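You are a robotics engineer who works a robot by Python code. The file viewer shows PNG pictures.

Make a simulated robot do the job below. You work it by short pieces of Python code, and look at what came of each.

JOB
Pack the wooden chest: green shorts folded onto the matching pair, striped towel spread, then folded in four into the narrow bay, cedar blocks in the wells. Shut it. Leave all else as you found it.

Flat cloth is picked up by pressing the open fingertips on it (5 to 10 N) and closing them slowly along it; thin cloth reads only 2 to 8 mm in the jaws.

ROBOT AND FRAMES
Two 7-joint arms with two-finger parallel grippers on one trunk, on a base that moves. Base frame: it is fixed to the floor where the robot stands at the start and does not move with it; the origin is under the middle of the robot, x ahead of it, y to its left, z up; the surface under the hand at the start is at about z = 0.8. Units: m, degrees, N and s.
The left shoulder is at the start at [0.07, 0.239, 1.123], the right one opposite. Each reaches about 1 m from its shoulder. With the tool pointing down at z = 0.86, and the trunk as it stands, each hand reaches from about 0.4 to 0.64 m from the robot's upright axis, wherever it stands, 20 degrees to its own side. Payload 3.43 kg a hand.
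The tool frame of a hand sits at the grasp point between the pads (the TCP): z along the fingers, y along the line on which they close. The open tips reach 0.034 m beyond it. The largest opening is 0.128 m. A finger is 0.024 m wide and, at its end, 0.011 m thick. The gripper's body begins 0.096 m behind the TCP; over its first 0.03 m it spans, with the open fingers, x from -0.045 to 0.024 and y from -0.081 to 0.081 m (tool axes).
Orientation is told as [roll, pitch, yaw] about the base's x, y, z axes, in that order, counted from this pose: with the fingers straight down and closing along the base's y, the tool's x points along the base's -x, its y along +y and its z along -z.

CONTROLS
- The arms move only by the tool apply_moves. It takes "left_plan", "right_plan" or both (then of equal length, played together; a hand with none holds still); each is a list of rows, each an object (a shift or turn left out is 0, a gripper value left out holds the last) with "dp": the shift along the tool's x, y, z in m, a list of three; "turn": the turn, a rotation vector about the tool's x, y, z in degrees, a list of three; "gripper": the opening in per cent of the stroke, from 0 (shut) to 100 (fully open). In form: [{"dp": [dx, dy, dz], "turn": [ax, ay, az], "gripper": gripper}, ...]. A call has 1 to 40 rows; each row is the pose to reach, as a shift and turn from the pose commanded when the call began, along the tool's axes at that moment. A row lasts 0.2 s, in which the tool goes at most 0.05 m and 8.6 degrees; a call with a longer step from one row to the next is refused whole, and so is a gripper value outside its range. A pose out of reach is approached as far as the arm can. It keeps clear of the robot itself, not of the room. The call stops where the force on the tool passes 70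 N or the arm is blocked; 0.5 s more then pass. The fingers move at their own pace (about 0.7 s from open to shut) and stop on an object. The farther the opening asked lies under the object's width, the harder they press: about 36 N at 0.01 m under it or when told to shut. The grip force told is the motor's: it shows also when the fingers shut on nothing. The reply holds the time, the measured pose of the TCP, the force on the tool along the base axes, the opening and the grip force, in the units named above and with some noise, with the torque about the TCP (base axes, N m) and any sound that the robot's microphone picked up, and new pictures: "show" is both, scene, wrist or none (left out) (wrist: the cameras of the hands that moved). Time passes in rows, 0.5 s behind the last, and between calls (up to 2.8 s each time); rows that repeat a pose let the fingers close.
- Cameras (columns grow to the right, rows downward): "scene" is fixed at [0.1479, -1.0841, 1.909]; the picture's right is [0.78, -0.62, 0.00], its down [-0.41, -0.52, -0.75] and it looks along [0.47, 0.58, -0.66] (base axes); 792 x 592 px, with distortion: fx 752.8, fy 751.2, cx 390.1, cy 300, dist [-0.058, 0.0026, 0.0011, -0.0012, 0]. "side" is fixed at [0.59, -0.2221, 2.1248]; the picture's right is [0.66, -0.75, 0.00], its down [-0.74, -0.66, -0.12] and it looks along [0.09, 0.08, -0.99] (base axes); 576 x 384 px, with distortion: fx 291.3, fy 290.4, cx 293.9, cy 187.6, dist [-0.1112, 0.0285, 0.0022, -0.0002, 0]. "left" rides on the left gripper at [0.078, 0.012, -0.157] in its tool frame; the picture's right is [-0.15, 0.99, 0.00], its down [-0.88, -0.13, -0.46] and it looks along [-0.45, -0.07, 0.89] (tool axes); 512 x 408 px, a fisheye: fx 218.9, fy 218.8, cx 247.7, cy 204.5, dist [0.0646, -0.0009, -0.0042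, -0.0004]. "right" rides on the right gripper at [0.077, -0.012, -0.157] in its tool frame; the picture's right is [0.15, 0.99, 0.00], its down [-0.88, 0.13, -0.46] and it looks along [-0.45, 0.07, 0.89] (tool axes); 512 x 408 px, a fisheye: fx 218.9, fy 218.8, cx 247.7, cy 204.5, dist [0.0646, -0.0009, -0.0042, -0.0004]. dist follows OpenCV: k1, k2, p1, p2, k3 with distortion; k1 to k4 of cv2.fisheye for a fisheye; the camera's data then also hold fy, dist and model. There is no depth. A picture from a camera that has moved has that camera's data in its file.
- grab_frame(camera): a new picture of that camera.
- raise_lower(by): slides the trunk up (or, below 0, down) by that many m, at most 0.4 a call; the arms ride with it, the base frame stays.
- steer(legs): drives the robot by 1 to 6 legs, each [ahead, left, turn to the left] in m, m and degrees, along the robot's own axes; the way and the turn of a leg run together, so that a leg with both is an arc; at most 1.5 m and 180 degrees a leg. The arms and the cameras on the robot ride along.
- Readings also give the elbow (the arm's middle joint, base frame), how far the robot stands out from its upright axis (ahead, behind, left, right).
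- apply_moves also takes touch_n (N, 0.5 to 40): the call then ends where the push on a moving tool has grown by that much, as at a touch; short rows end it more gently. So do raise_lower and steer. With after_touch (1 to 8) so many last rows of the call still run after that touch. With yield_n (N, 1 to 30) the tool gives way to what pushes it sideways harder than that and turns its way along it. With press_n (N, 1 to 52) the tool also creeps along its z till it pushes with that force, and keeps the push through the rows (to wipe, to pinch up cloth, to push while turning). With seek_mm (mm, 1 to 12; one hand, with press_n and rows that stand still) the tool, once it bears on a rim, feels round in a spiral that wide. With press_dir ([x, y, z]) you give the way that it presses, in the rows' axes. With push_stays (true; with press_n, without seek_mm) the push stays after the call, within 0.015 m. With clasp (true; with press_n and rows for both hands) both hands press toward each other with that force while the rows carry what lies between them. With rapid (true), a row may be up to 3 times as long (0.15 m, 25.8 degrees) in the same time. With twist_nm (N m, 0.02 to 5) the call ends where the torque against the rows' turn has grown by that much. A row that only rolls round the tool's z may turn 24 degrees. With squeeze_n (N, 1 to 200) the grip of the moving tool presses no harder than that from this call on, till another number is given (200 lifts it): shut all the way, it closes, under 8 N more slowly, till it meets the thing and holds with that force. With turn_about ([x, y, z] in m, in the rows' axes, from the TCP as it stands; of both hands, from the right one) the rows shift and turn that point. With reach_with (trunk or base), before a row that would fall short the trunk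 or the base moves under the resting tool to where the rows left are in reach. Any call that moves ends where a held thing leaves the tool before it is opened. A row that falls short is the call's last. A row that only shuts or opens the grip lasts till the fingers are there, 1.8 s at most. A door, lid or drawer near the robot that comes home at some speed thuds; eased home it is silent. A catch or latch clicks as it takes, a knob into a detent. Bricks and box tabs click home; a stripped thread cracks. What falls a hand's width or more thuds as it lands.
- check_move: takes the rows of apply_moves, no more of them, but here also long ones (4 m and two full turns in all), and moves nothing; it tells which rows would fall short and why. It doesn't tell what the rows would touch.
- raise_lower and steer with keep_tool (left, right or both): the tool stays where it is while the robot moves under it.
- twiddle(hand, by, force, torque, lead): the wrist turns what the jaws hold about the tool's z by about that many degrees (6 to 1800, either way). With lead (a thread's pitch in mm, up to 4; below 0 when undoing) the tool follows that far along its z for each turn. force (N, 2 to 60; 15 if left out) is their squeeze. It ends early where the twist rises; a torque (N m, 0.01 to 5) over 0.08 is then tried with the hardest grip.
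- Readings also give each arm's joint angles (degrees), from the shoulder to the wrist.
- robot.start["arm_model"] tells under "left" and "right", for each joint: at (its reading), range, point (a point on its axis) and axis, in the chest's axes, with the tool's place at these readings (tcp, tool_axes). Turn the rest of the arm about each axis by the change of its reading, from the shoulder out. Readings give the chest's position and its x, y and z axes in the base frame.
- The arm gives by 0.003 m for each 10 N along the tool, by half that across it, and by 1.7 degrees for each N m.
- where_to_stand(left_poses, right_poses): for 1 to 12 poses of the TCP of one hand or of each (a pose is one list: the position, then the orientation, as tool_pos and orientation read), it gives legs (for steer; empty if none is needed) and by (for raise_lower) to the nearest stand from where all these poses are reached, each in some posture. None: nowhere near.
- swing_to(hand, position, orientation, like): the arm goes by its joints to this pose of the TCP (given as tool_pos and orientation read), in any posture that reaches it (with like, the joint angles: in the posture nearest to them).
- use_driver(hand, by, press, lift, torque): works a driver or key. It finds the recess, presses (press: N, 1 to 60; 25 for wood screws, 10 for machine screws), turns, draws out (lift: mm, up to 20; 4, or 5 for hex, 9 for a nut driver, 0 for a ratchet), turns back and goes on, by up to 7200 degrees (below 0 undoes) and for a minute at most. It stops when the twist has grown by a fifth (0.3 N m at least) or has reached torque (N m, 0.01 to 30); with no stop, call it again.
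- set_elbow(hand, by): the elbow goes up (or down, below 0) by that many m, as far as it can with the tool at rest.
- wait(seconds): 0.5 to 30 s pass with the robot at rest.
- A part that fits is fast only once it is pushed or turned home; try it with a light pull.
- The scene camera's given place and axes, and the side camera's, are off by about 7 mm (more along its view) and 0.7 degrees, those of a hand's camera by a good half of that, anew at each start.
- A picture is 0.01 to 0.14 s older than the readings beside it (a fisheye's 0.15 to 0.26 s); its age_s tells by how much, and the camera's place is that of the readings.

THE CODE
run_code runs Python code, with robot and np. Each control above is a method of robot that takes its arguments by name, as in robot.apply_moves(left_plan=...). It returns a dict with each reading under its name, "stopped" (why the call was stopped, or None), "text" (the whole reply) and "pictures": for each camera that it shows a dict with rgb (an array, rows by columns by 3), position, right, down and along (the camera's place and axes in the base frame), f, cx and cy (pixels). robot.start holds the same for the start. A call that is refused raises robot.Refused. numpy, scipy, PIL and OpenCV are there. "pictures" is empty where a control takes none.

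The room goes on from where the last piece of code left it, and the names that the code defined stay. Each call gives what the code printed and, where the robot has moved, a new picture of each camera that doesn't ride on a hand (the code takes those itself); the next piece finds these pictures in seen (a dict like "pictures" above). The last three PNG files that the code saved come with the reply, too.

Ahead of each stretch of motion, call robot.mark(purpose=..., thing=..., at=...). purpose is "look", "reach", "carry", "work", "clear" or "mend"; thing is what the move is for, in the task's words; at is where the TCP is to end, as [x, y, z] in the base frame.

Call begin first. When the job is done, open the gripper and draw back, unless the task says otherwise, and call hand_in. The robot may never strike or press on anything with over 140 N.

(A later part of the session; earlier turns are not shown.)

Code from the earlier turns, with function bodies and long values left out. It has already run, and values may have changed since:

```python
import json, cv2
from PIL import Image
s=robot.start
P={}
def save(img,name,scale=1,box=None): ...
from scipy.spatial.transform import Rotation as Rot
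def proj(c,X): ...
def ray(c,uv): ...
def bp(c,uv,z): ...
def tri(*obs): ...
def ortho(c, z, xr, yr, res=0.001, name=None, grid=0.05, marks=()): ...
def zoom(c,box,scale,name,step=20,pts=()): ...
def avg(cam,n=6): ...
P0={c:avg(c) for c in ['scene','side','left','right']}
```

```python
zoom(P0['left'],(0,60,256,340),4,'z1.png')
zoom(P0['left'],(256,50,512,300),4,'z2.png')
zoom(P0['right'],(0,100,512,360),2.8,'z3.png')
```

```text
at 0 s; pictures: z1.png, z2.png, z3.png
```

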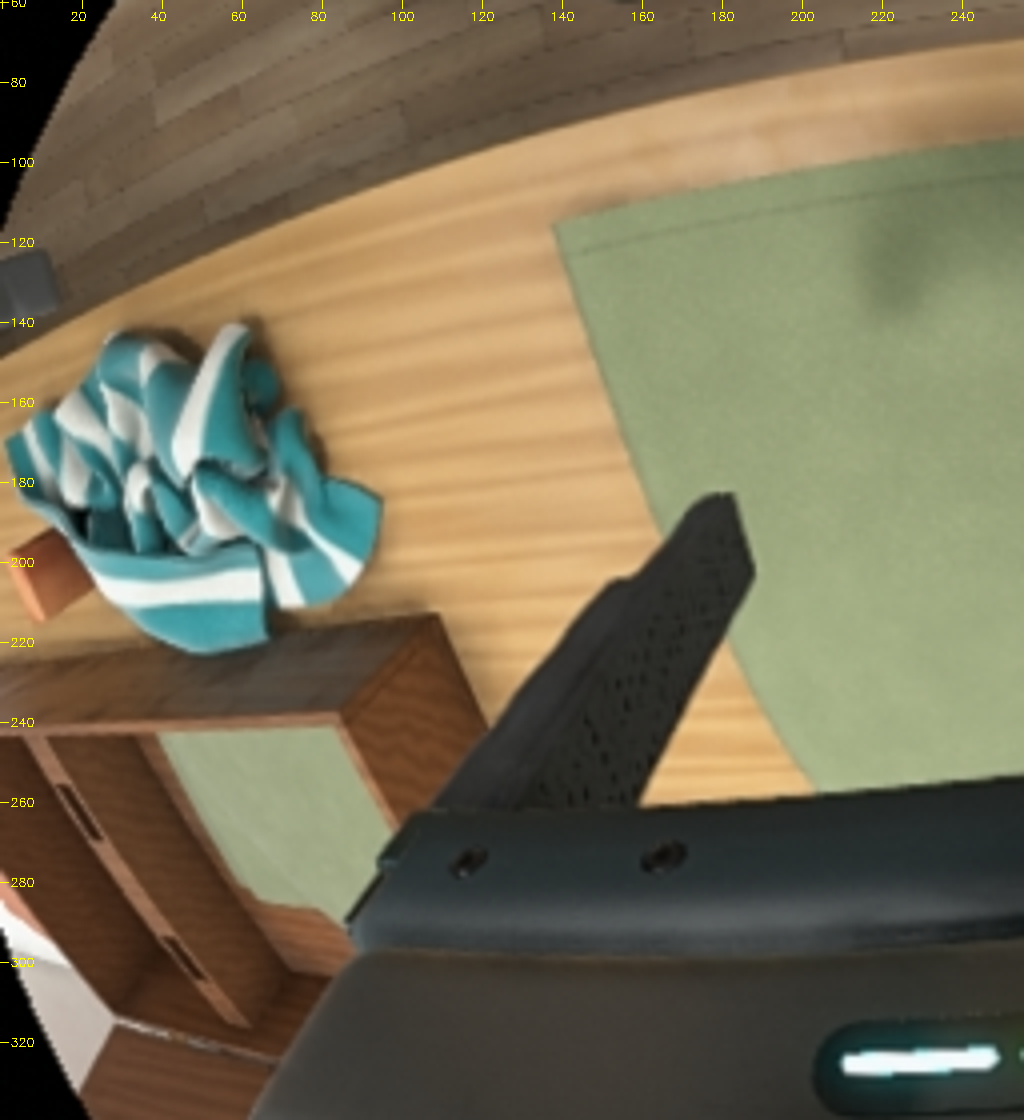

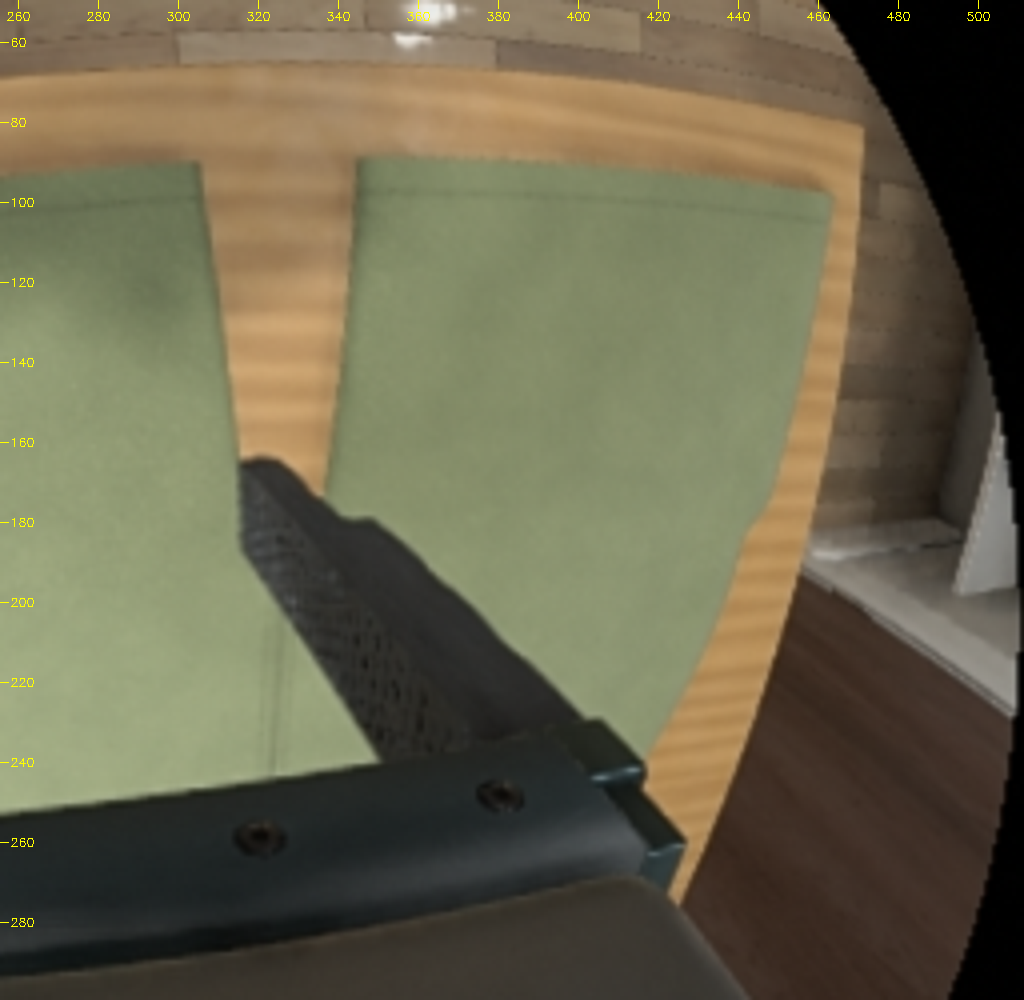

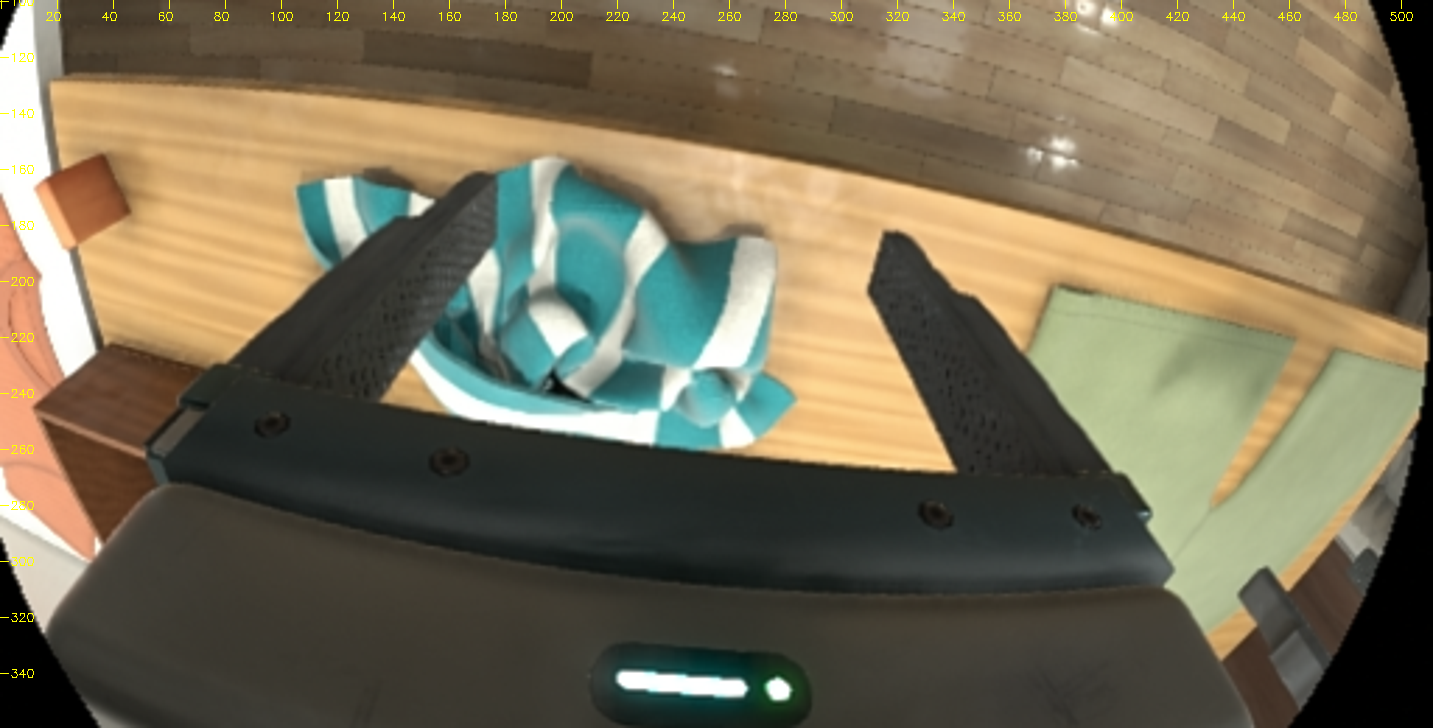

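```python
from scipy.optimize import least_squares
def Z(cam,b,s): return lambda x,y:(cam,np.array([b[0]+x/s-.5,b[1]+y/s-.5]))
sA=Z('scene',(60,100),4);sB=Z('scene',(280,190),3);s0=Z('scene',(0,0),1);dA=Z('side',(130,0),6);dB=Z('side',(250,50),4.5)
lA=Z('left',(0,60),4);lB=Z('left',(256,50),4);rA=Z('right',(0,100),2.8)
OBS={
't_nl':[sA(72,329),lB(864,127)],'t_fl':[sA(886,53),dA(560,47)],'t_nr':[s0(374.5,559.5),dB(405,1078),rA(50,82)],
'h_ol':[sA(144,320),lB(833,195)],'h_il':[sA(306,520),lB(358,157),dA(298,757),rA(1336,350)],
'h_ir':[sA(351,577),lB(200,161),dA(356,812),rA(1294,339)],'h_or':[lA(553,224),dA(606,1051),rA(1057,286)],
'w_l':[sA(851,168),dA(580,230)],'w_r':[sA(1154,408),dA(916,515)],'w_c':[sA(940,307),dA(710,405)],
'c_tnl':[sB(56,254),dA(892,982),lA(338,712)],'c_bnl':[sB(67,357),lA(440,614)],
'c_tnr':[sB(597,778),dB(568,917),rA(34,408)],'c_bnr':[sB(590,879),rA(111,345)],
'c_tfl':[sB(428,86),dB(360,268)],'c_tfr':[sB(992,512),dB(790,658)],
'lid_l':[s0(446.5,77),dB(459,54)],'lid_r':[s0(674.5,203.5),dB(1039,565)],
'well1':[sB(493,527),dB(475,705),lA(80,812)],'well2':[sB(671,425),dB(577,590),lA(184,958)],
'f_wl':[sB(419,197),dB(350,333)],'f_wr':[sB(575,333),dB(485,458)],
}
L0=np.array(s['left_tool_pos']);R0=np.array(s['right_tool_pos'])
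KN=[(L0+[-.012,.064,-.034],sA(425,322)),(L0+[.012,.064,-.034],sA(465,311)),(R0+[-.012,.064,-.034],sA(560,867)),(R0+[.012,.064,-.034],sA(607,852)),
 (L0+[-.012,-.064,-.034],dA(518,825)),(L0+[.012,-.064,-.034],dA(541,801)),
 (L0+[-.012,-.064,-.034],lA(735,493)),(L0+[.012,-.064,-.034],lA(756,572)),(L0+[-.012,.064,-.034],lB(240,462)),(L0+[.012,.064,-.034],lB(240,540)),
 (R0+[-.012,.064,-.034],rA(884,233)),(R0+[.012,.064,-.034],rA(868,292))]
for X,(c,uv) in KN: print(c,uv,proj(P0[c],X)-uv)
CN=['scene','side','left','right']
def adj(c,p):
    # p: rotation & shift in camera's own axes
    M=np.stack([c['right'],c['down'],c['along']],1); U,_,Vt=np.linalg.svd(M); M=U@Vt
    M2=M@Rot.from_rotvec(p[:3]).as_matrix(); d=dict(c)
    d['right'],d['down'],d['along']=M2.T; d['position']=c['position']+M@p[3:6]; return d
names=list(OBS)
X0=np.array([tri(*[(P0[c],uv) for c,uv in OBS[n]])[0] for n in names])
def res(p):
    cs={c:adj(P0[c],p[6*i:6*i+6]) for i,c in enumerate(CN)}; X=dict(zip(names,p[24:].reshape(-1,3))); r=[]
    for n in names:
        for c,uv in OBS[n]: r+=list((proj(cs[c],X[n])-uv)/0.6)
    for Xk,(c,uv) in KN: r+=list((proj(cs[c],Xk)-uv)/(1.0 if c in('scene','side') else 1.5))
    for i,c in enumerate(CN):
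        k=1 if i<2 else .55
        r+=list(p[6*i:6*i+3]/np.radians(.5*k))+list(p[6*i+3:6*i+6]/(np.array([.005,.005,.008])*k))
    zt=X['t_nl'][2]
    for n in ['t_fl','t_nr','c_bnl','c_bnr']: r.append((X[n][2]-zt)/.001)
    for n in ['h_ol','h_il','h_ir','h_or']: r.append((X[n][2]-zt-.003)/.002)
    for n in ['c_tnr','c_tfl','c_tfr']: r.append((X[n][2]-X['c_tnl'][2])/.001)
    for a,b in [('c_tnl','c_bnl'),('c_tnr','c_bnr')]: r+=list((X[a]-X[b])[:2]/.001)
    r.append((X['well1'][2]-X['well2'][2])/.001); r.append((X['lid_l'][2]-X['lid_r'][2])/.001)
    return np.array(r)
sol=least_squares(res,np.r_[np.zeros(24),X0.ravel()],loss='soft_l1')
CAL={c:sol.x[6*i:6*i+6] for i,c in enumerate(CN)}
for c in CN: print(c,np.degrees(CAL[c][:3]),CAL[c][3:])
XP=dict(zip(names,sol.x[24:].reshape(-1,3)))
C0={c:adj(P0[c],CAL[c]) for c in CN}
for n in names: print(n,XP[n],[np.round(proj(C0[c],XP[n])-uv,1).tolist() for c,uv in OBS[n]])
for X,(c,uv) in KN: print(c,proj(C0[c],X)-uv)
```

```text
scene [165.75 180.  ] [-7.8896  6.5035]
scene [175.75 177.25] [-8.2655  5.6284]
scene [199.5  316.25] [-7.445   7.0229]
scene [211.25 312.5 ] [-7.9082  5.4053]
side [215.8333 137.    ] [ 0.1012 -0.5555]
side [219.6667 133.    ] [ 0.2528 -0.7791]
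left [183.25 182.75] [-3.3568  1.8369]
left [188.5 202.5] [-2.196   3.9411]
left [315.5 165. ] [-1.7052  0.9483]
left [315.5 184.5] [-1.1197  4.9423]
right [315.2143 182.7143] [1.0193 1.8156]
right [309.5    203.7857] [0.2448 2.7169]
scene [-0.26   -0.6738  0.1232] [0.0004 0.0067 0.0053]
side [-0.1528  0.1429  0.1744] [ 0.0019 -0.0016  0.0027]
left [-0.236  -0.2338 -0.0941] [-0.0008  0.0022 -0.0038]
right [-0.0105 -0.2726 -0.0949] [0.0016 0.0022 0.002 ]
t_nl [0.5375 0.8043 0.7971] [[0.0, -0.3], [-0.1, -0.1]]
t_fl [1.1745 0.7807 0.7971] [[0.1, -0.2], [-0.1, 0.2]]
t_nr [ 0.4988 -0.5805  0.7965] [[0.2, -0.4], [-0.0, 0.2], [-0.3, -0.3]]
h_ol [0.5774 0.7742 0.8007] [[-0.2, 0.4], [0.1, 0.2]]
h_il [0.5688 0.4838 0.8029] [[-0.0, 0.1], [0.3, 0.0], [0.0, 0.2], [-0.7, -0.1]]
h_ir [0.5672 0.4164 0.7995] [[-0.1, 0.1], [-0.0, 0.2], [0.1, 0.2], [0.5, 0.0]]
h_or [0.5593 0.1339 0.8022] [[0.2, -0.5], [0.0, 0.0], [-0.5, 0.2]]
w_l [1.0542 0.634  0.805 ] [[-0.1, 0.0], [0.2, -0.1]]
w_r [1.043  0.2452 0.8078] [[-0.1, 0.0], [0.1, -0.1]]
w_c [1.0061 0.4404 0.8023] [[0.1, -0.0], [-0.1, 0.0]]
c_tnl [ 0.7357 -0.0097  0.8925] [[-0.1, -0.0], [0.0, -0.4], [-0.1, 0.1]]
c_bnl [ 0.7358 -0.0096  0.7967] [[0.2, -0.7], [-0.5, -0.4]]
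c_tnr [ 0.7215 -0.5752  0.8927] [[0.2, 0.4], [0.9, -0.3], [0.2, 0.3]]
c_bnr [ 0.7223 -0.5758  0.7975] [[-0.8, 0.2], [0.2, 0.0]]
c_tfl [ 1.0672 -0.0183  0.8924] [[-0.0, -0.2], [0.1, 0.3]]
c_tfr [ 1.0493 -0.5799  0.8927] [[0.1, 0.1], [-0.3, -0.2]]
lid_l [ 1.1228 -0.0181  1.2218] [[-0.2, 0.0], [0.3, -0.1]]
lid_r [ 1.1063 -0.5856  1.2219] [[0.1, -0.1], [-0.4, 0.1]]
well1 [ 0.8154 -0.3816  0.8708] [[-0.2, 0.1], [0.0, 0.0], [-0.1, 0.4]]
well2 [ 0.9661 -0.386   0.8709] [[-0.1, 0.1], [-0.0, 0.4], [0.4, 0.4]]
f_wl [ 1.0385 -0.0434  0.8131] [[-0.2, 0.0], [0.3, -0.1]]
f_wr [ 1.028  -0.2329  0.8104] [[0.1, -0.0], [-0.2, 0.1]]
scene [0.3815 0.6609]
scene [-0.0227 -0.2351]
scene [1.0431 0.5788]
scene [ 0.5553 -1.0409]
side [-1.4717 -0.8333]
side [-1.3206 -1.0836]
left [-0.4112 -1.0452]
left [0.5149 0.7808]
left [-1.1097 -1.435 ]
left [-0.5326  2.2093]
right [ 1.094  -0.6853]
right [0.2953 0.5431]
at 0 s; pictures: none, as the robot has not moved
```

```python
def cal(c,name): return adj(c,CAL[name])
def G(name,n=4): return cal(avg(name,n),name)
ortho(C0['side'],0.8,(0.45,1.2),(-0.65,0.85),0.00115,'o1.png')
ortho(C0['scene'],0.81,(0.7,1.1),(-0.6,0.0),0.0005,'o2.png')
ortho(C0['side'],0.81,(0.48,1.1),(-0.6,0.02),0.0006,'o3.png')
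```

```text
at 0 s; pictures: o1.png, o2.png, o3.png
```

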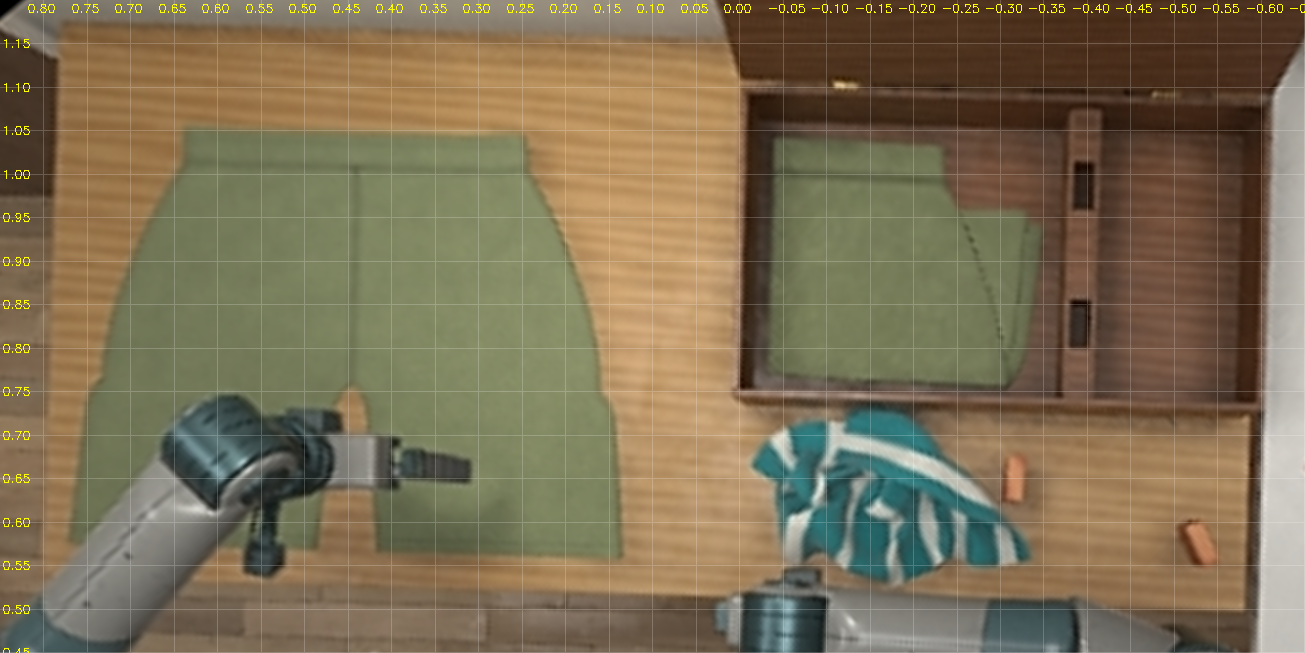

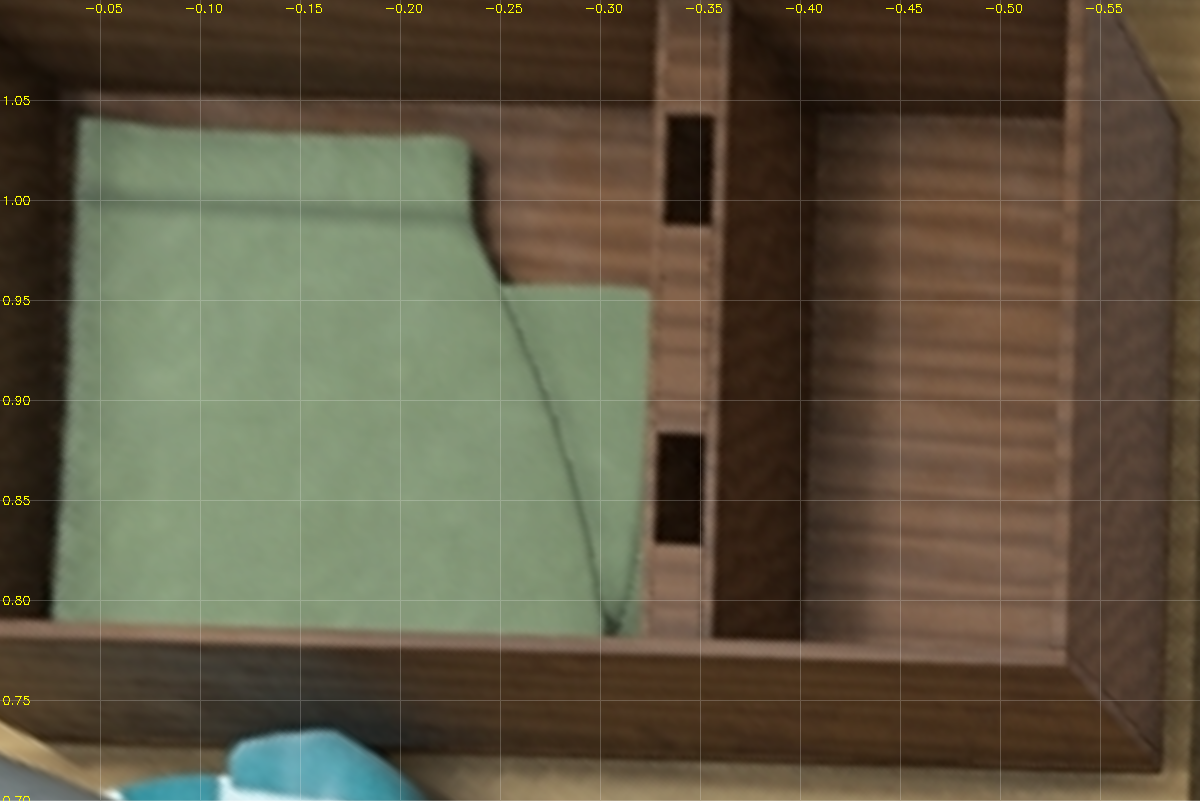

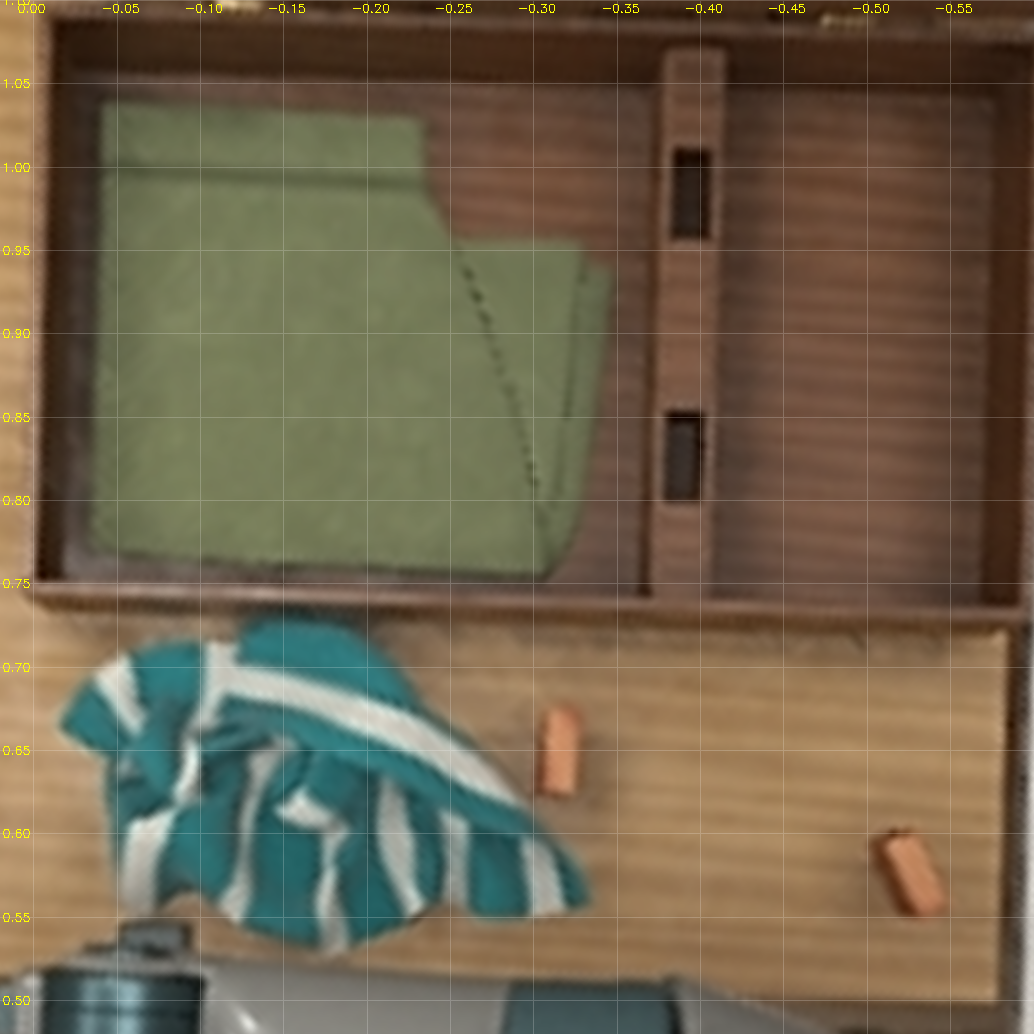

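```python
c=dict(C0['scene']); c['rgb']=(255*(c['rgb']/255.)**0.6).astype(np.uint8)
zoom(c,(0,150,480,592),2.2,'z1.png',40)
ortho(C0['side'],0.25,(-0.7,0.7),(-0.8,1.2),0.002,'o1.png',0.1)
print(robot.where_to_stand.__doc__)
for yawl,yawr in [(0,0),(-90,90),(-45,45)]:
  for far in ['left','right']:
    F=[[1.02,0.61,0.83],[1.02,0.44,0.98],[1.01,0.27,0.84]];N=[[0.6,0.74,0.83],[0.59,0.45,1.05],[0.585,0.165,0.84]]
    Lp,Rp=(F,N) if far=='left' else (N,F)
    r=robot.where_to_stand(left_poses=[p+[0,0,yawl] for p in Lp],right_poses=[p+[0,0,yawr] for p in Rp])
    print(yawl,far,r['text'])
```

```text
None
0 left legs: [[0.45, 0.75, 0.0], [0.0, 0.0, -60.0]]
by: 0.2
0 right legs: None
by: None
-90 left legs: [[0.45, 0.75, 0.0], [0.0, 0.0, -60.0]]
by: 0.2
-90 right legs: None
by: None
-45 left legs: [[0.45, 0.75, 0.0], [0.0, 0.0, -60.0]]
by: 0.2
-45 right legs: None
by: None
at 0 s; pictures: scene, side, z1.png, o1.png
```

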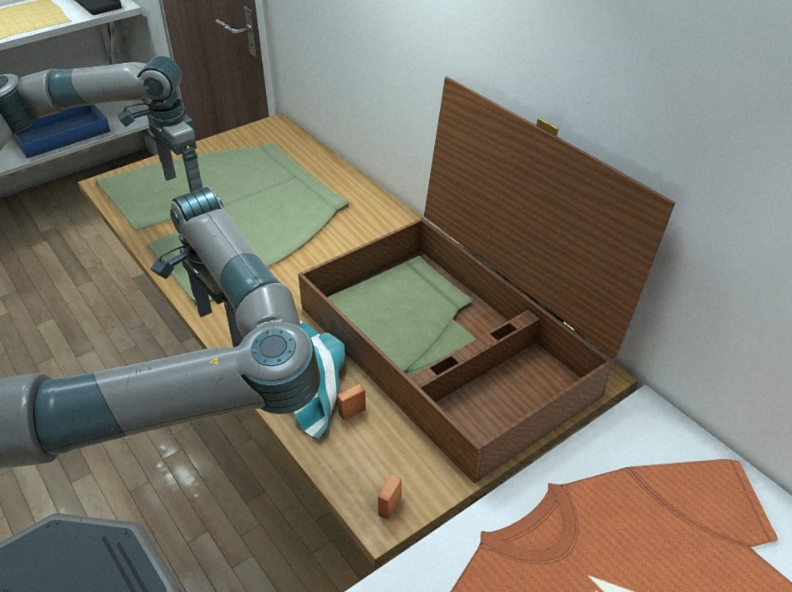

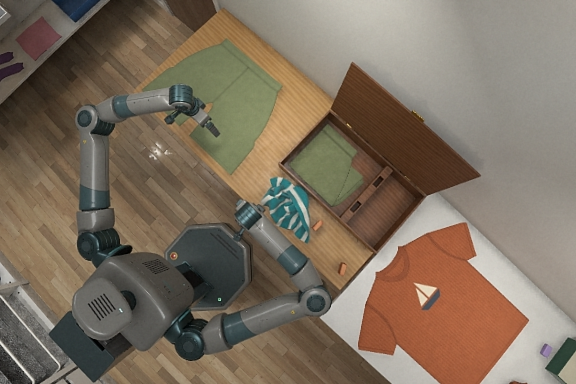

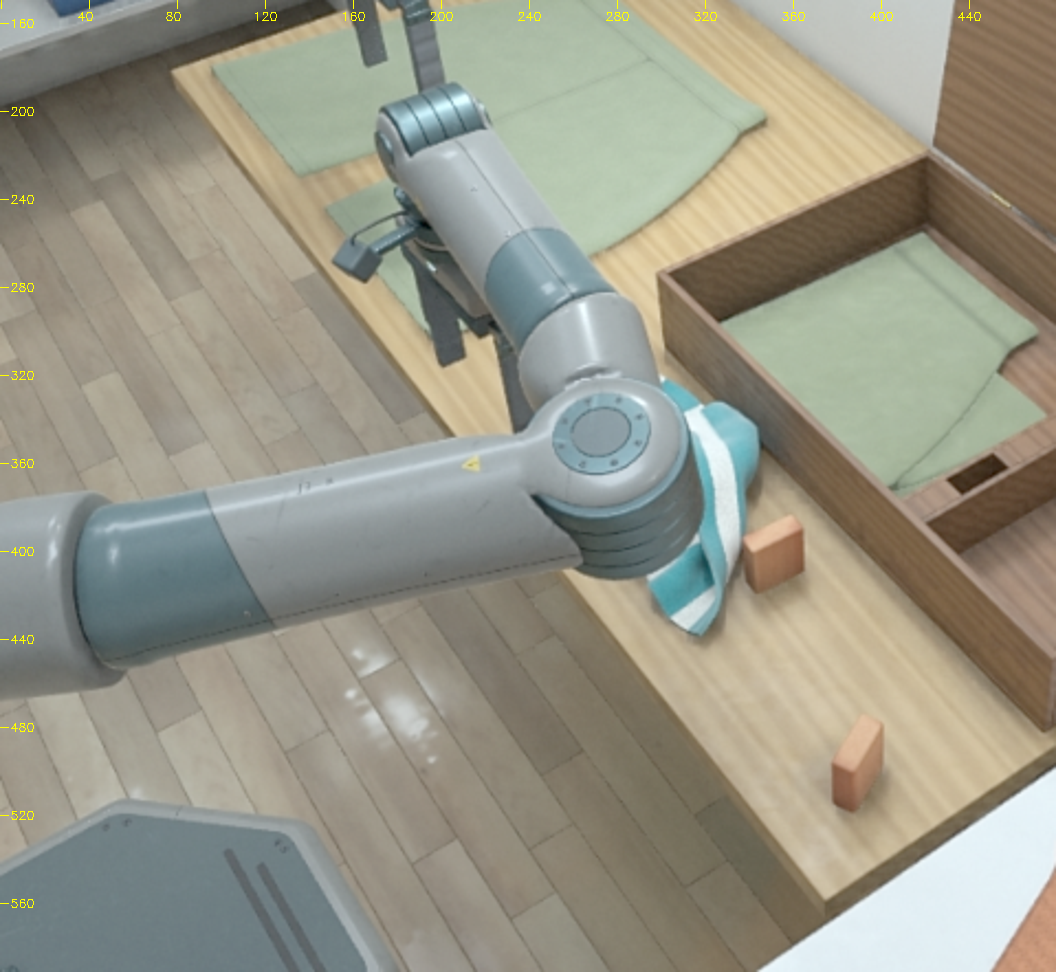

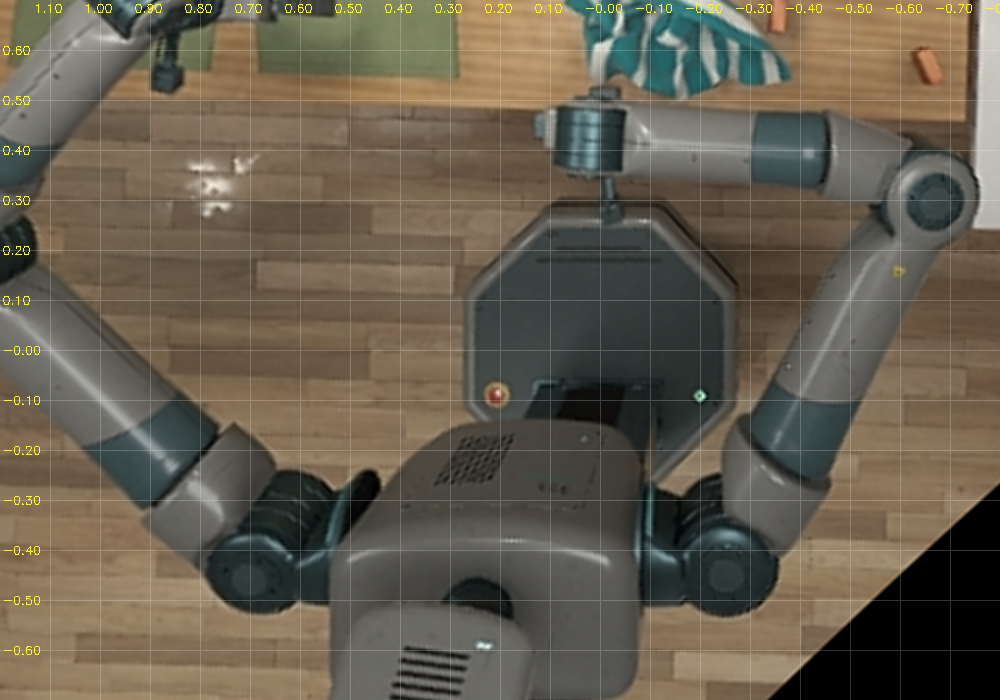

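```python
AM=s['arm_model']
RD=np.diag([-1.,1,-1])
def ori2R(o): return Rot.from_euler('xyz',o,degrees=True).as_matrix()@RD
def R2ori(R): return Rot.from_matrix(R@RD).as_euler('xyz',degrees=True)
def rod(a,t):
    K=np.array([[0,-a[2],a[1]],[a[2],0,-a[0]],[-a[1],a[0],0]]); return np.eye(3)+np.sin(t)*K+(1-np.cos(t))*K@K
AMp={h:dict(at=np.array(m['at']),rng=np.array(m['range']),pt=np.array(m['point']),ax=np.array(m['axis'])/np.linalg.norm(m['axis'],axis=1)[:,None],tcp=np.array(m['tcp']),T=np.array(m['tool_axes']).T) for h,m in AM.items()}
def fk(h,q):
    m=AMp[h];R=np.eye(3);t=np.zeros(3);pts=[];axs=[]
    for i in range(7):
        p=R@m['pt'][i]+t;a=R@m['ax'][i];pts.append(p);axs.append(a)
        Ri=rod(a,np.radians(q[i]-m['at'][i]));R=Ri@R;t=Ri@(t-p)+p
    return R@m['tcp']+t,R@m['T'],np.array(pts),np.array(axs)
def ik(h,p,R,q0,it=60,mar=4):
    m=AMp[h];q=np.array(q0,float);lo=m['rng'][:,0]+mar;hi=m['rng'][:,1]-mar;mid=(lo+hi)/2
    for k in range(it):
        P_,R_,pts,axs=fk(h,q)
        e=np.r_[p-P_,0.3*Rot.from_matrix(R@R_.T).as_rotvec()]
        if np.linalg.norm(e)<3e-4 and k>1: break
        J=np.r_[np.cross(axs,P_-pts).T,0.3*axs.T]
        w=np.ones(7)
        for _ in range(2):
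            Jw=J*w; dq=w*(Jw.T@np.linalg.solve(Jw@Jw.T+1e-4*np.eye(6),e))
            qn=q+np.degrees(dq); bad=((qn<lo)&(dq<0))|((qn>hi)&(dq>0))
            if not bad.any(): break
            w[bad]=0.02
        dq=np.degrees(dq); dq*=min(1,15/max(1e-9,abs(dq).max())); q=np.clip(q+dq,lo,hi)
    return q,np.linalg.norm(e)
def Rz(d): return Rot.from_euler('z',d,degrees=True).as_matrix()
def Rx(d): return Rot.from_euler('x',d,degrees=True).as_matrix()
def Ry(d): return Rot.from_euler('y',d,degrees=True).as_matrix()
def path_ik(h,poses,base,lift,q0=None):
    q=AMp[h]['at'] if q0 is None else q0; out=[]
    B=Rz(base[2]);o=np.array([base[0],base[1],1.1226+lift])+B@[0.006,0,0]
    for p,R in poses:
        q,e=ik(h,B.T@(np.array(p)-o),B.T@R,q); pts=fk(h,q)[2]
        out.append((e,q.copy(),o+B@pts[3],o+B@pts[5],pts))
    return out
# fold 1 test
def f1poses(a,b,hmax,yaw,tilt,roll_end,n=5):
    o=[]
    for t in np.linspace(0,1,n):
        tip=np.array(a)*(1-t)+np.array(b)*t+[0,0,hmax*np.sin(np.pi*t)]
        R=Rx(roll_end*t)@Ry(-tilt)@Rz(yaw)@RD
        o.append((tip-0.034*R[:,2],R))
    return o
import itertools,time
t0=time.time();rs=[]
for bx,by,th,lift in itertools.product([0.28,0.33],[0.35,0.45,0.55,0.65],[0,-20,-40],[0,0.1]):
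    a=path_ik('left',f1poses([1.025,0.60,0.8],[1.015,0.30,0.81],0.13,0,25,20),(bx,by,th),lift)
    b=path_ik('right',f1poses([0.60,0.735,0.8],[0.585,0.185,0.81],0.22,0,0,20),(bx,by,th),lift)
    ea=max(x[0] for x in a);eb=max(x[0] for x in b)
    print(bx,by,th,lift,round(ea,3),round(eb,3),'minwrist x',round(min(x[4][5][0] for x in b),2), 'j4',round(min(x[1][3] for x in a)),round(max(x[1][3] for x in b)))
print(time.time()-t0)
```

```text
0.28 0.35 0 0 0.0 0.515 minwrist x 0.31 j4 69 140
0.28 0.35 0 0.1 0.0 0.533 minwrist x 0.31 j4 63 140
0.28 0.35 -20 0 0.0 0.642 minwrist x 0.27 j4 91 140
0.28 0.35 -20 0.1 0.0 0.206 minwrist x 0.24 j4 86 136
0.28 0.35 -40 0 0.0 0.769 minwrist x 0.21 j4 109 128
0.28 0.35 -40 0.1 0.0 0.412 minwrist x 0.16 j4 104 123
0.28 0.45 0 0 0.004 0.325 minwrist x 0.31 j4 48 140
0.28 0.45 0 0.1 0.026 0.076 minwrist x 0.31 j4 43 140
0.28 0.45 -20 0 0.0 0.538 minwrist x 0.3 j4 76 138
0.28 0.45 -20 0.1 0.0 0.14 minwrist x 0.24 j4 70 140
0.28 0.45 -40 0 0.0 0.663 minwrist x 0.26 j4 97 129
0.28 0.45 -40 0.1 0.0 0.199 minwrist x 0.12 j4 91 127
0.28 0.55 0 0 0.129 0.059 minwrist x 0.31 j4 46 140
0.28 0.55 0 0.1 0.127 0.074 minwrist x 0.3 j4 43 140
0.28 0.55 -20 0 0.0 0.319 minwrist x 0.28 j4 52 139
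0.28 0.55 -20 0.1 0.0 0.069 minwrist x 0.26 j4 43 140
0.28 0.55 -40 0 0.0 0.554 minwrist x 0.3 j4 80 132
0.28 0.55 -40 0.1 0.0 0.13 minwrist x 0.19 j4 74 126
0.28 0.65 0 0 0.24 0.035 minwrist x 0.3 j4 45 140
0.28 0.65 0 0.1 0.242 0.07 minwrist x 0.3 j4 43 140
0.28 0.65 -20 0 0.038 0.0 minwrist x 0.27 j4 29 134
0.28 0.65 -20 0.1 0.049 0.0 minwrist x 0.27 j4 26 140
0.28 0.65 -40 0 0.0 0.322 minwrist x 0.29 j4 55 126
0.28 0.65 -40 0.1 0.0 0.052 minwrist x 0.21 j4 47 125
0.33 0.35 0 0 0.0 0.522 minwrist x 0.26 j4 81 140
0.33 0.35 0 0.1 0.0 0.542 minwrist x 0.26 j4 75 140
0.33 0.35 -20 0 0.0 0.643 minwrist x 0.22 j4 100 140
0.33 0.35 -20 0.1 0.0 0.231 minwrist x 0.16 j4 95 140
0.33 0.35 -40 0 0.0 0.759 minwrist x 0.16 j4 117 135
0.33 0.35 -40 0.1 0.0 0.758 minwrist x 0.2 j4 112 132
0.33 0.45 0 0 0.0 0.318 minwrist x 0.26 j4 61 140
0.33 0.45 0 0.1 0.0 0.116 minwrist x 0.26 j4 54 140
0.33 0.45 -20 0 0.0 0.539 minwrist x 0.25 j4 85 140
0.33 0.45 -20 0.1 0.0 0.135 minwrist x 0.2 j4 80 140
0.33 0.45 -40 0 0.0 0.656 minwrist x 0.22 j4 104 133
0.33 0.45 -40 0.1 0.0 0.176 minwrist x 0.07 j4 99 136
0.33 0.55 0 0 0.116 0.098 minwrist x 0.26 j4 53 140
0.33 0.55 0 0.1 0.131 0.115 minwrist x 0.25 j4 49 140
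0.33 0.55 -20 0 0.0 0.311 minwrist x 0.24 j4 64 140
0.33 0.55 -20 0.1 0.0 0.048 minwrist x 0.21 j4 57 140
0.33 0.55 -40 0 0.0 0.415 minwrist x 0.21 j4 88 132
0.33 0.55 -40 0.1 0.0 0.111 minwrist x 0.13 j4 82 135
0.33 0.65 0 0 0.225 0.071 minwrist x 0.25 j4 49 140
0.33 0.65 0 0.1 0.223 0.111 minwrist x 0.25 j4 49 140
0.33 0.65 -20 0 0.026 0.008 minwrist x 0.22 j4 36 140
0.33 0.65 -20 0.1 0.039 0.04 minwrist x 0.22 j4 33 140
0.33 0.65 -40 0 0.0 0.296 minwrist x 0.25 j4 65 132
0.33 0.65 -40 0.1 0.0 0.042 minwrist x 0.17 j4 58 134
2.0948212146759033
at 0 s; pictures: none, as the robot has not moved
```

```python
def hinge(x): return np.maximum(x,0)
def chest_of(base,lift):
    B=Rz(base[2]); return B,np.array([base[0],base[1],1.1226+lift])+B@[0.006,0,0]
def body_pen(h,pts,tcp):
    # distance of forearm/wrist/tool to torso box (chest frame)
    S=np.array([pts[3]*(1-t)+pts[5]*t for t in (0,.33,.66,1)]+[pts[5]*.5+tcp*.5,tcp])
    d=np.maximum(np.abs(S-[0,0,0])-[0.15,0.17,0.3],0); return hinge(0.11-np.linalg.norm(d,axis=1))
def opt_pose(h,tip,base,lift,q0,spec,mar=10):
    B,o=chest_of(base,lift);m=AMp[h]
    def f(q):
        p,R,pts,_=fk(h,q);Rw=B@R;t=o+B@(p+0.034*R[:,2])
        r=list((t-tip)/0.002)+list(spec(Rw))+list(hinge(m['rng'][:,0]+mar-q)/2)+list(hinge(q-m['rng'][:,1]+mar)/2)+[hinge(35-q[3])/5]+list(body_pen(h,pts,p)/0.005)+list((q-q0)/150)
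        r.append(hinge(0.98-(o+B@pts[3])[2])/0.01)
        return np.array(r)
    so=least_squares(f,q0,max_nfev=40,x_scale=30); q=so.x; p,R,pts,_=fk(h,q)
    return so.cost,q,B@R,o+B@pts[3]
def spec_y(roll=0,tolr=1):
    def sp(R):
        y=Rx(-roll)@R[:,1]; z=Rx(-roll)@R[:,2]
        return [np.degrees(y[2])/tolr,np.degrees(y[0])/4,np.degrees(z[0])/15,hinge(z[2]+.6)*50]
    return sp
def evalbase(b,lift,far='left',verbose=False):
    tot=0
    for h,(a,e,hm) in zip([far,'right' if far=='left' else 'left'],[([1.02,0.60,0.8],[1.012,0.30,0.81],0.13),([0.605,0.735,0.8],[0.59,0.185,0.81],0.22)]):
        q=AMp[h]['at'].copy()
        for t,sp in [(0,spec_y(0,1)),(0.5,spec_y(0,15)),(1,spec_y(15,15))]:
            tip=np.array(a)*(1-t)+np.array(e)*t+[0,0,hm*np.sin(np.pi*t)]
            c,q,R,el=opt_pose(h,tip,b,lift,q,sp);tot+=c
            if verbose: print(h,t,round(c,1),q.round(),R2ori(R).round(),el.round(2))
    return tot
t0=time.time();rs=[]
for bx,by,th,lift in itertools.product([0.3],[0.5,0.6,0.7],[0,-15,-30],[0.05,0.2]):
    rs.append((evalbase((bx,by,th),lift),bx,by,th,lift))
for r in sorted(rs): print(np.round(r,2))
print(time.time()-t0)
r=sorted(rs)[0]; evalbase(r[1:4],r[4],verbose=True)
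```

```text
[  2.79   0.3    0.7  -30.     0.05]
[  2.86   0.3    0.7  -30.     0.2 ]
[  2.98   0.3    0.6  -15.     0.05]
[  3.15   0.3    0.6  -15.     0.2 ]
[3.39 0.3  0.5  0.   0.2 ]
[  3.66   0.3    0.7  -15.     0.05]
[3.93 0.3  0.5  0.   0.05]
[  5.47   0.3    0.7  -15.     0.2 ]
[5.69 0.3  0.6  0.   0.05]
[7.44 0.3  0.6  0.   0.2 ]
[ 14.    0.3   0.6 -30.    0.2]
[ 19.62   0.3    0.5  -15.     0.2 ]
[24.2   0.3   0.7   0.    0.05]
[ 25.07   0.3    0.5  -15.     0.05]
[ 27.46   0.3    0.6  -30.     0.05]
[ 67.59   0.3    0.5  -30.     0.05]
[ 67.75   0.3    0.5  -30.     0.2 ]
[86.63  0.3   0.7   0.    0.2 ]
2.1852235794067383
left 0 0.0 [ 83.  40. -96.  84.  86. -80.  75.] [ 0.  0. -0.] [0.91 0.91 1.13]
left 0.5 0.0 [ 93.  21. -92.  66.  93. -91.  75.] [-0. -0.  0.] [0.9  0.77 1.2 ]
left 1 0.8 [ 84.  -5. -99.  34.  82. -77.  72.] [  0. -12.  -0.] [0.81 0.6  1.13]
right 0 1.6 [ 64. -16. -90. 106. -99. 102. -86.] [ 0. 13. -1.] [0.63 0.4  1.  ]
right 0.5 0.1 [ 92.  21. -69. 133. -73. 105. -96.] [-0.  0. -0.] [0.53 0.14 1.2 ]
right 1 0.2 [  67.   59.  -76.  110.  -89.   84. -161.] [14.  0.  0.] [0.26 0.04 1.09]
at 0 s; pictures: none, as the robot has not moved
```

```python
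for b,l in [((0.31,0.5,0),0.16),((0.33,0.48,0),0.16),((0.31,0.52,-5),0.16)]:
    print(b,l,evalbase(b,l,verbose=True))
for z in (0.6,0.9,1.2): print(z,[bp(C0['side'],uv,z).round(2) for uv in [(0,108),(105,5)]],[bp(C0['scene'],uv,z).round(2) for uv in [(0,178),(140,125),(0,45),(135,12)]])
```

```text
left 0 0.1 [ 75.  16. -98.  63.  82. -73.  50.] [-0. -0. -0.] [0.79 0.82 1.17]
left 0.5 0.0 [ 85.   1. -94.  59.  88. -83.  58.] [-0. -0. -0.] [0.81 0.72 1.24]
left 1 1.5 [ 70. -13. -91.  46.  65. -67.  64.] [ -8. -13.   1.] [0.77 0.61 1.14]
right 0 0.8 [  51.  -15.  -90.   91. -117.   96.  -75.] [ 0. 10. -1.] [0.7  0.4  1.03]
right 0.5 0.7 [ 79.  10. -80. 134. -76. 105. -52.] [-11.  11.  -2.] [0.8  0.22 1.21]
right 1 0.5 [  73.   79. -118.  134. -107.   50. -126.] [19.  8.  3.] [ 0.48 -0.15  1.24]
(0.31, 0.5, 0) 0.16 3.5340738182961173
left 0 0.1 [ 75.  20. -98.  70.  81. -73.  53.] [-0.  0. -0.] [0.8  0.83 1.17]
left 0.5 0.0 [ 85.   6. -94.  67.  87. -84.  62.] [-0. -0. -0.] [0.83 0.73 1.24]
left 1 0.9 [ 70. -13. -92.  48.  66. -73.  65.] [ -2. -10.   0.] [0.79 0.59 1.15]
right 0 2.6 [  52.  -16.  -90.   85. -110.   92.  -77.] [ 1. 18. -3.] [0.72 0.39 1.04]
right 0.5 0.7 [ 79.   5. -81. 134. -76. 105. -47.] [-12.  10.  -2.] [0.82 0.24 1.21]
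right 1 0.8 [  60.   78. -105.  134. -103.   52. -130.] [22. 11.  4.] [ 0.5  -0.17  1.22]
(0.33, 0.48, 0) 0.16 5.0560891205948035
left 0 0.1 [ 75.  21. -98.  68.  82. -73.  54.] [-0.  0. -0.] [0.81 0.84 1.17]
left 0.5 0.0 [ 85.   7. -94.  63.  88. -83.  62.] [-0. -0. -0.] [0.83 0.73 1.24]
left 1 1.0 [ 71. -13. -92.  41.  68. -70.  64.] [ -3. -11.   0.] [0.78 0.59 1.15]
right 0 1.7 [  50.  -16.  -90.   91. -117.   98.  -79.] [ 0. 12. -1.] [0.68 0.4  1.02]
right 0.5 0.6 [ 79.  10. -80. 134. -77. 105. -58.] [-9. 11. -2.] [0.78 0.19 1.21]
right 1 0.4 [  72.   75. -115.  134. -111.   53. -125.] [16.  4.  1.] [ 0.45 -0.14  1.23]
(0.31, 0.52, -5) 0.16 3.702168564086155
0.6 [array([-0.08,  1.54,  0.6 ]), array([0.81, 1.53, 0.6 ])] [array([0.41, 1.33, 0.6 ]), array([0.92, 1.36, 0.6 ]), array([0.74, 2.45, 0.6 ]), array([1.36, 2.41, 0.6 ])]
0.9 [array([0.05, 1.2 , 0.9 ]), array([0.77, 1.19, 0.9 ])] [array([0.35, 0.77, 0.9 ]), array([0.74, 0.8 , 0.9 ]), array([0.6 , 1.64, 0.9 ]), array([1.08, 1.61, 0.9 ])]
1.2 [array([0.19, 0.85, 1.2 ]), array([0.73, 0.84, 1.2 ])] [array([0.29, 0.22, 1.2 ]), array([0.56, 0.23, 1.2 ]), array([0.47, 0.82, 1.2 ]), array([0.8, 0.8, 1.2])]
at 0 s; pictures: none, as the robot has not moved
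```

```python
from scipy.interpolate import PchipInterpolator, CubicSpline
ST={'r':s}
def upd(r,show=True):
    ST['r']=r
    if show:
        print('t',r.get('time_s'),'stopped',r['stopped'],'base',r.get('robot x, y, heading'))
        for h in ('left','right'):
            if h+'_tool_pos' in r: print(' ',h,r[h+'_tool_pos'],r[h+'_orientation'],'F',r[h+'_contact_force'],'w',r[h+'_width'],'g',r[h+'_grip_force'],'q',r[h+'_joint angles'])
        ex=[l for l in r['text'].split('\n') if not l.startswith(('left_','right_','time_s','trunk travel','robot x','stands out','chest '))]
        if ex: print('  >>',ex)
    return r
def pose(h):
    r=ST['r']; return np.array(r[h+'_tool_pos']),ori2R(r[h+'_orientation'])
robot.mark(purpose='reach',thing='green shorts',at=[0.945,0.81,1.155])
upd(robot.raise_lower(by=0.15))
upd(robot.steer(legs=[[0.297,0.5,0]]))
print(ST['r']['text'])
```

```text
t 2.6 stopped None base [-0.0011, 0.0006, -0.1]
  left [0.6493, 0.3134, 1.1544] [-0.1, 0.1, 0.1] F [0.6, -0.1, -0.5] w 0.128 g 0.0 q [102.0, 45.8, -90.0, 90.0, 98.4, -98.4, 44.8]
  right [0.5123, -0.1049, 1.1144] [-0.1, 0.1, 0.0] F [0.1, -0.2, -0.4] w 0.128 g 0.1 q [94.3, 31.5, -82.1, 116.7, -82.3, 97.4, -94.1]
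t 6.6 stopped None base [0.3094, 0.4833, -0.3]
  left [0.9557, 0.7946, 1.1553] [-0.1, 0.1, -0.1] F [0.8, 0.4, -0.1] w 0.128 g 0.1 q [102.0, 45.8, -90.0, 90.0, 98.4, -98.4, 44.9]
  right [0.8176, 0.377, 1.1152] [0.0, 0.1, -0.2] F [0.3, -0.6, -0.4] w 0.128 g 0.1 q [94.3, 31.5, -82.1, 116.7, -82.2, 97.4, -94.0]
time_s: 6.6
left_tool_pos: [0.9557, 0.7946, 1.1553]
left_orientation: [-0.1, 0.1, -0.1]
left_contact_force: [0.8, 0.4, -0.1]
left_wrist_torque: [-0.06, 0.14, 0.0]
left_width: 0.128
left_grip_force: 0.1
left_joint angles: [102.0, 45.8, -90.0, 90.0, 98.4, -98.4, 44.9]
left_elbow: [0.693, 1.006, 1.34]
right_tool_pos: [0.8176, 0.377, 1.1152]
right_orientation: [0.0, 0.1, -0.2]
right_contact_force: [0.3, -0.6, -0.4]
right_wrist_torque: [0.13, 0.05, -0.01]
right_width: 0.128
right_grip_force: 0.1
right_joint angles: [94.3, 31.5, -82.1, 116.7, -82.2, 97.4, -94.0]
right_elbow: [0.756, 0.047, 1.306]
trunk travel left (down, up): [-0.753, 0.187]
robot x, y, heading: [0.3094, 0.4833, -0.3]
stands out: [0.7, 0.3, 0.6, 0.51]
chest position: [0.3116, 0.484, 1.2722]
chest axes: [[1.0, -0.0028, -0.0042], [0.0028, 1.0, -0.0004], [0.0042, 0.0004, 1.0]]
at 7 s; pictures: scene, side
```

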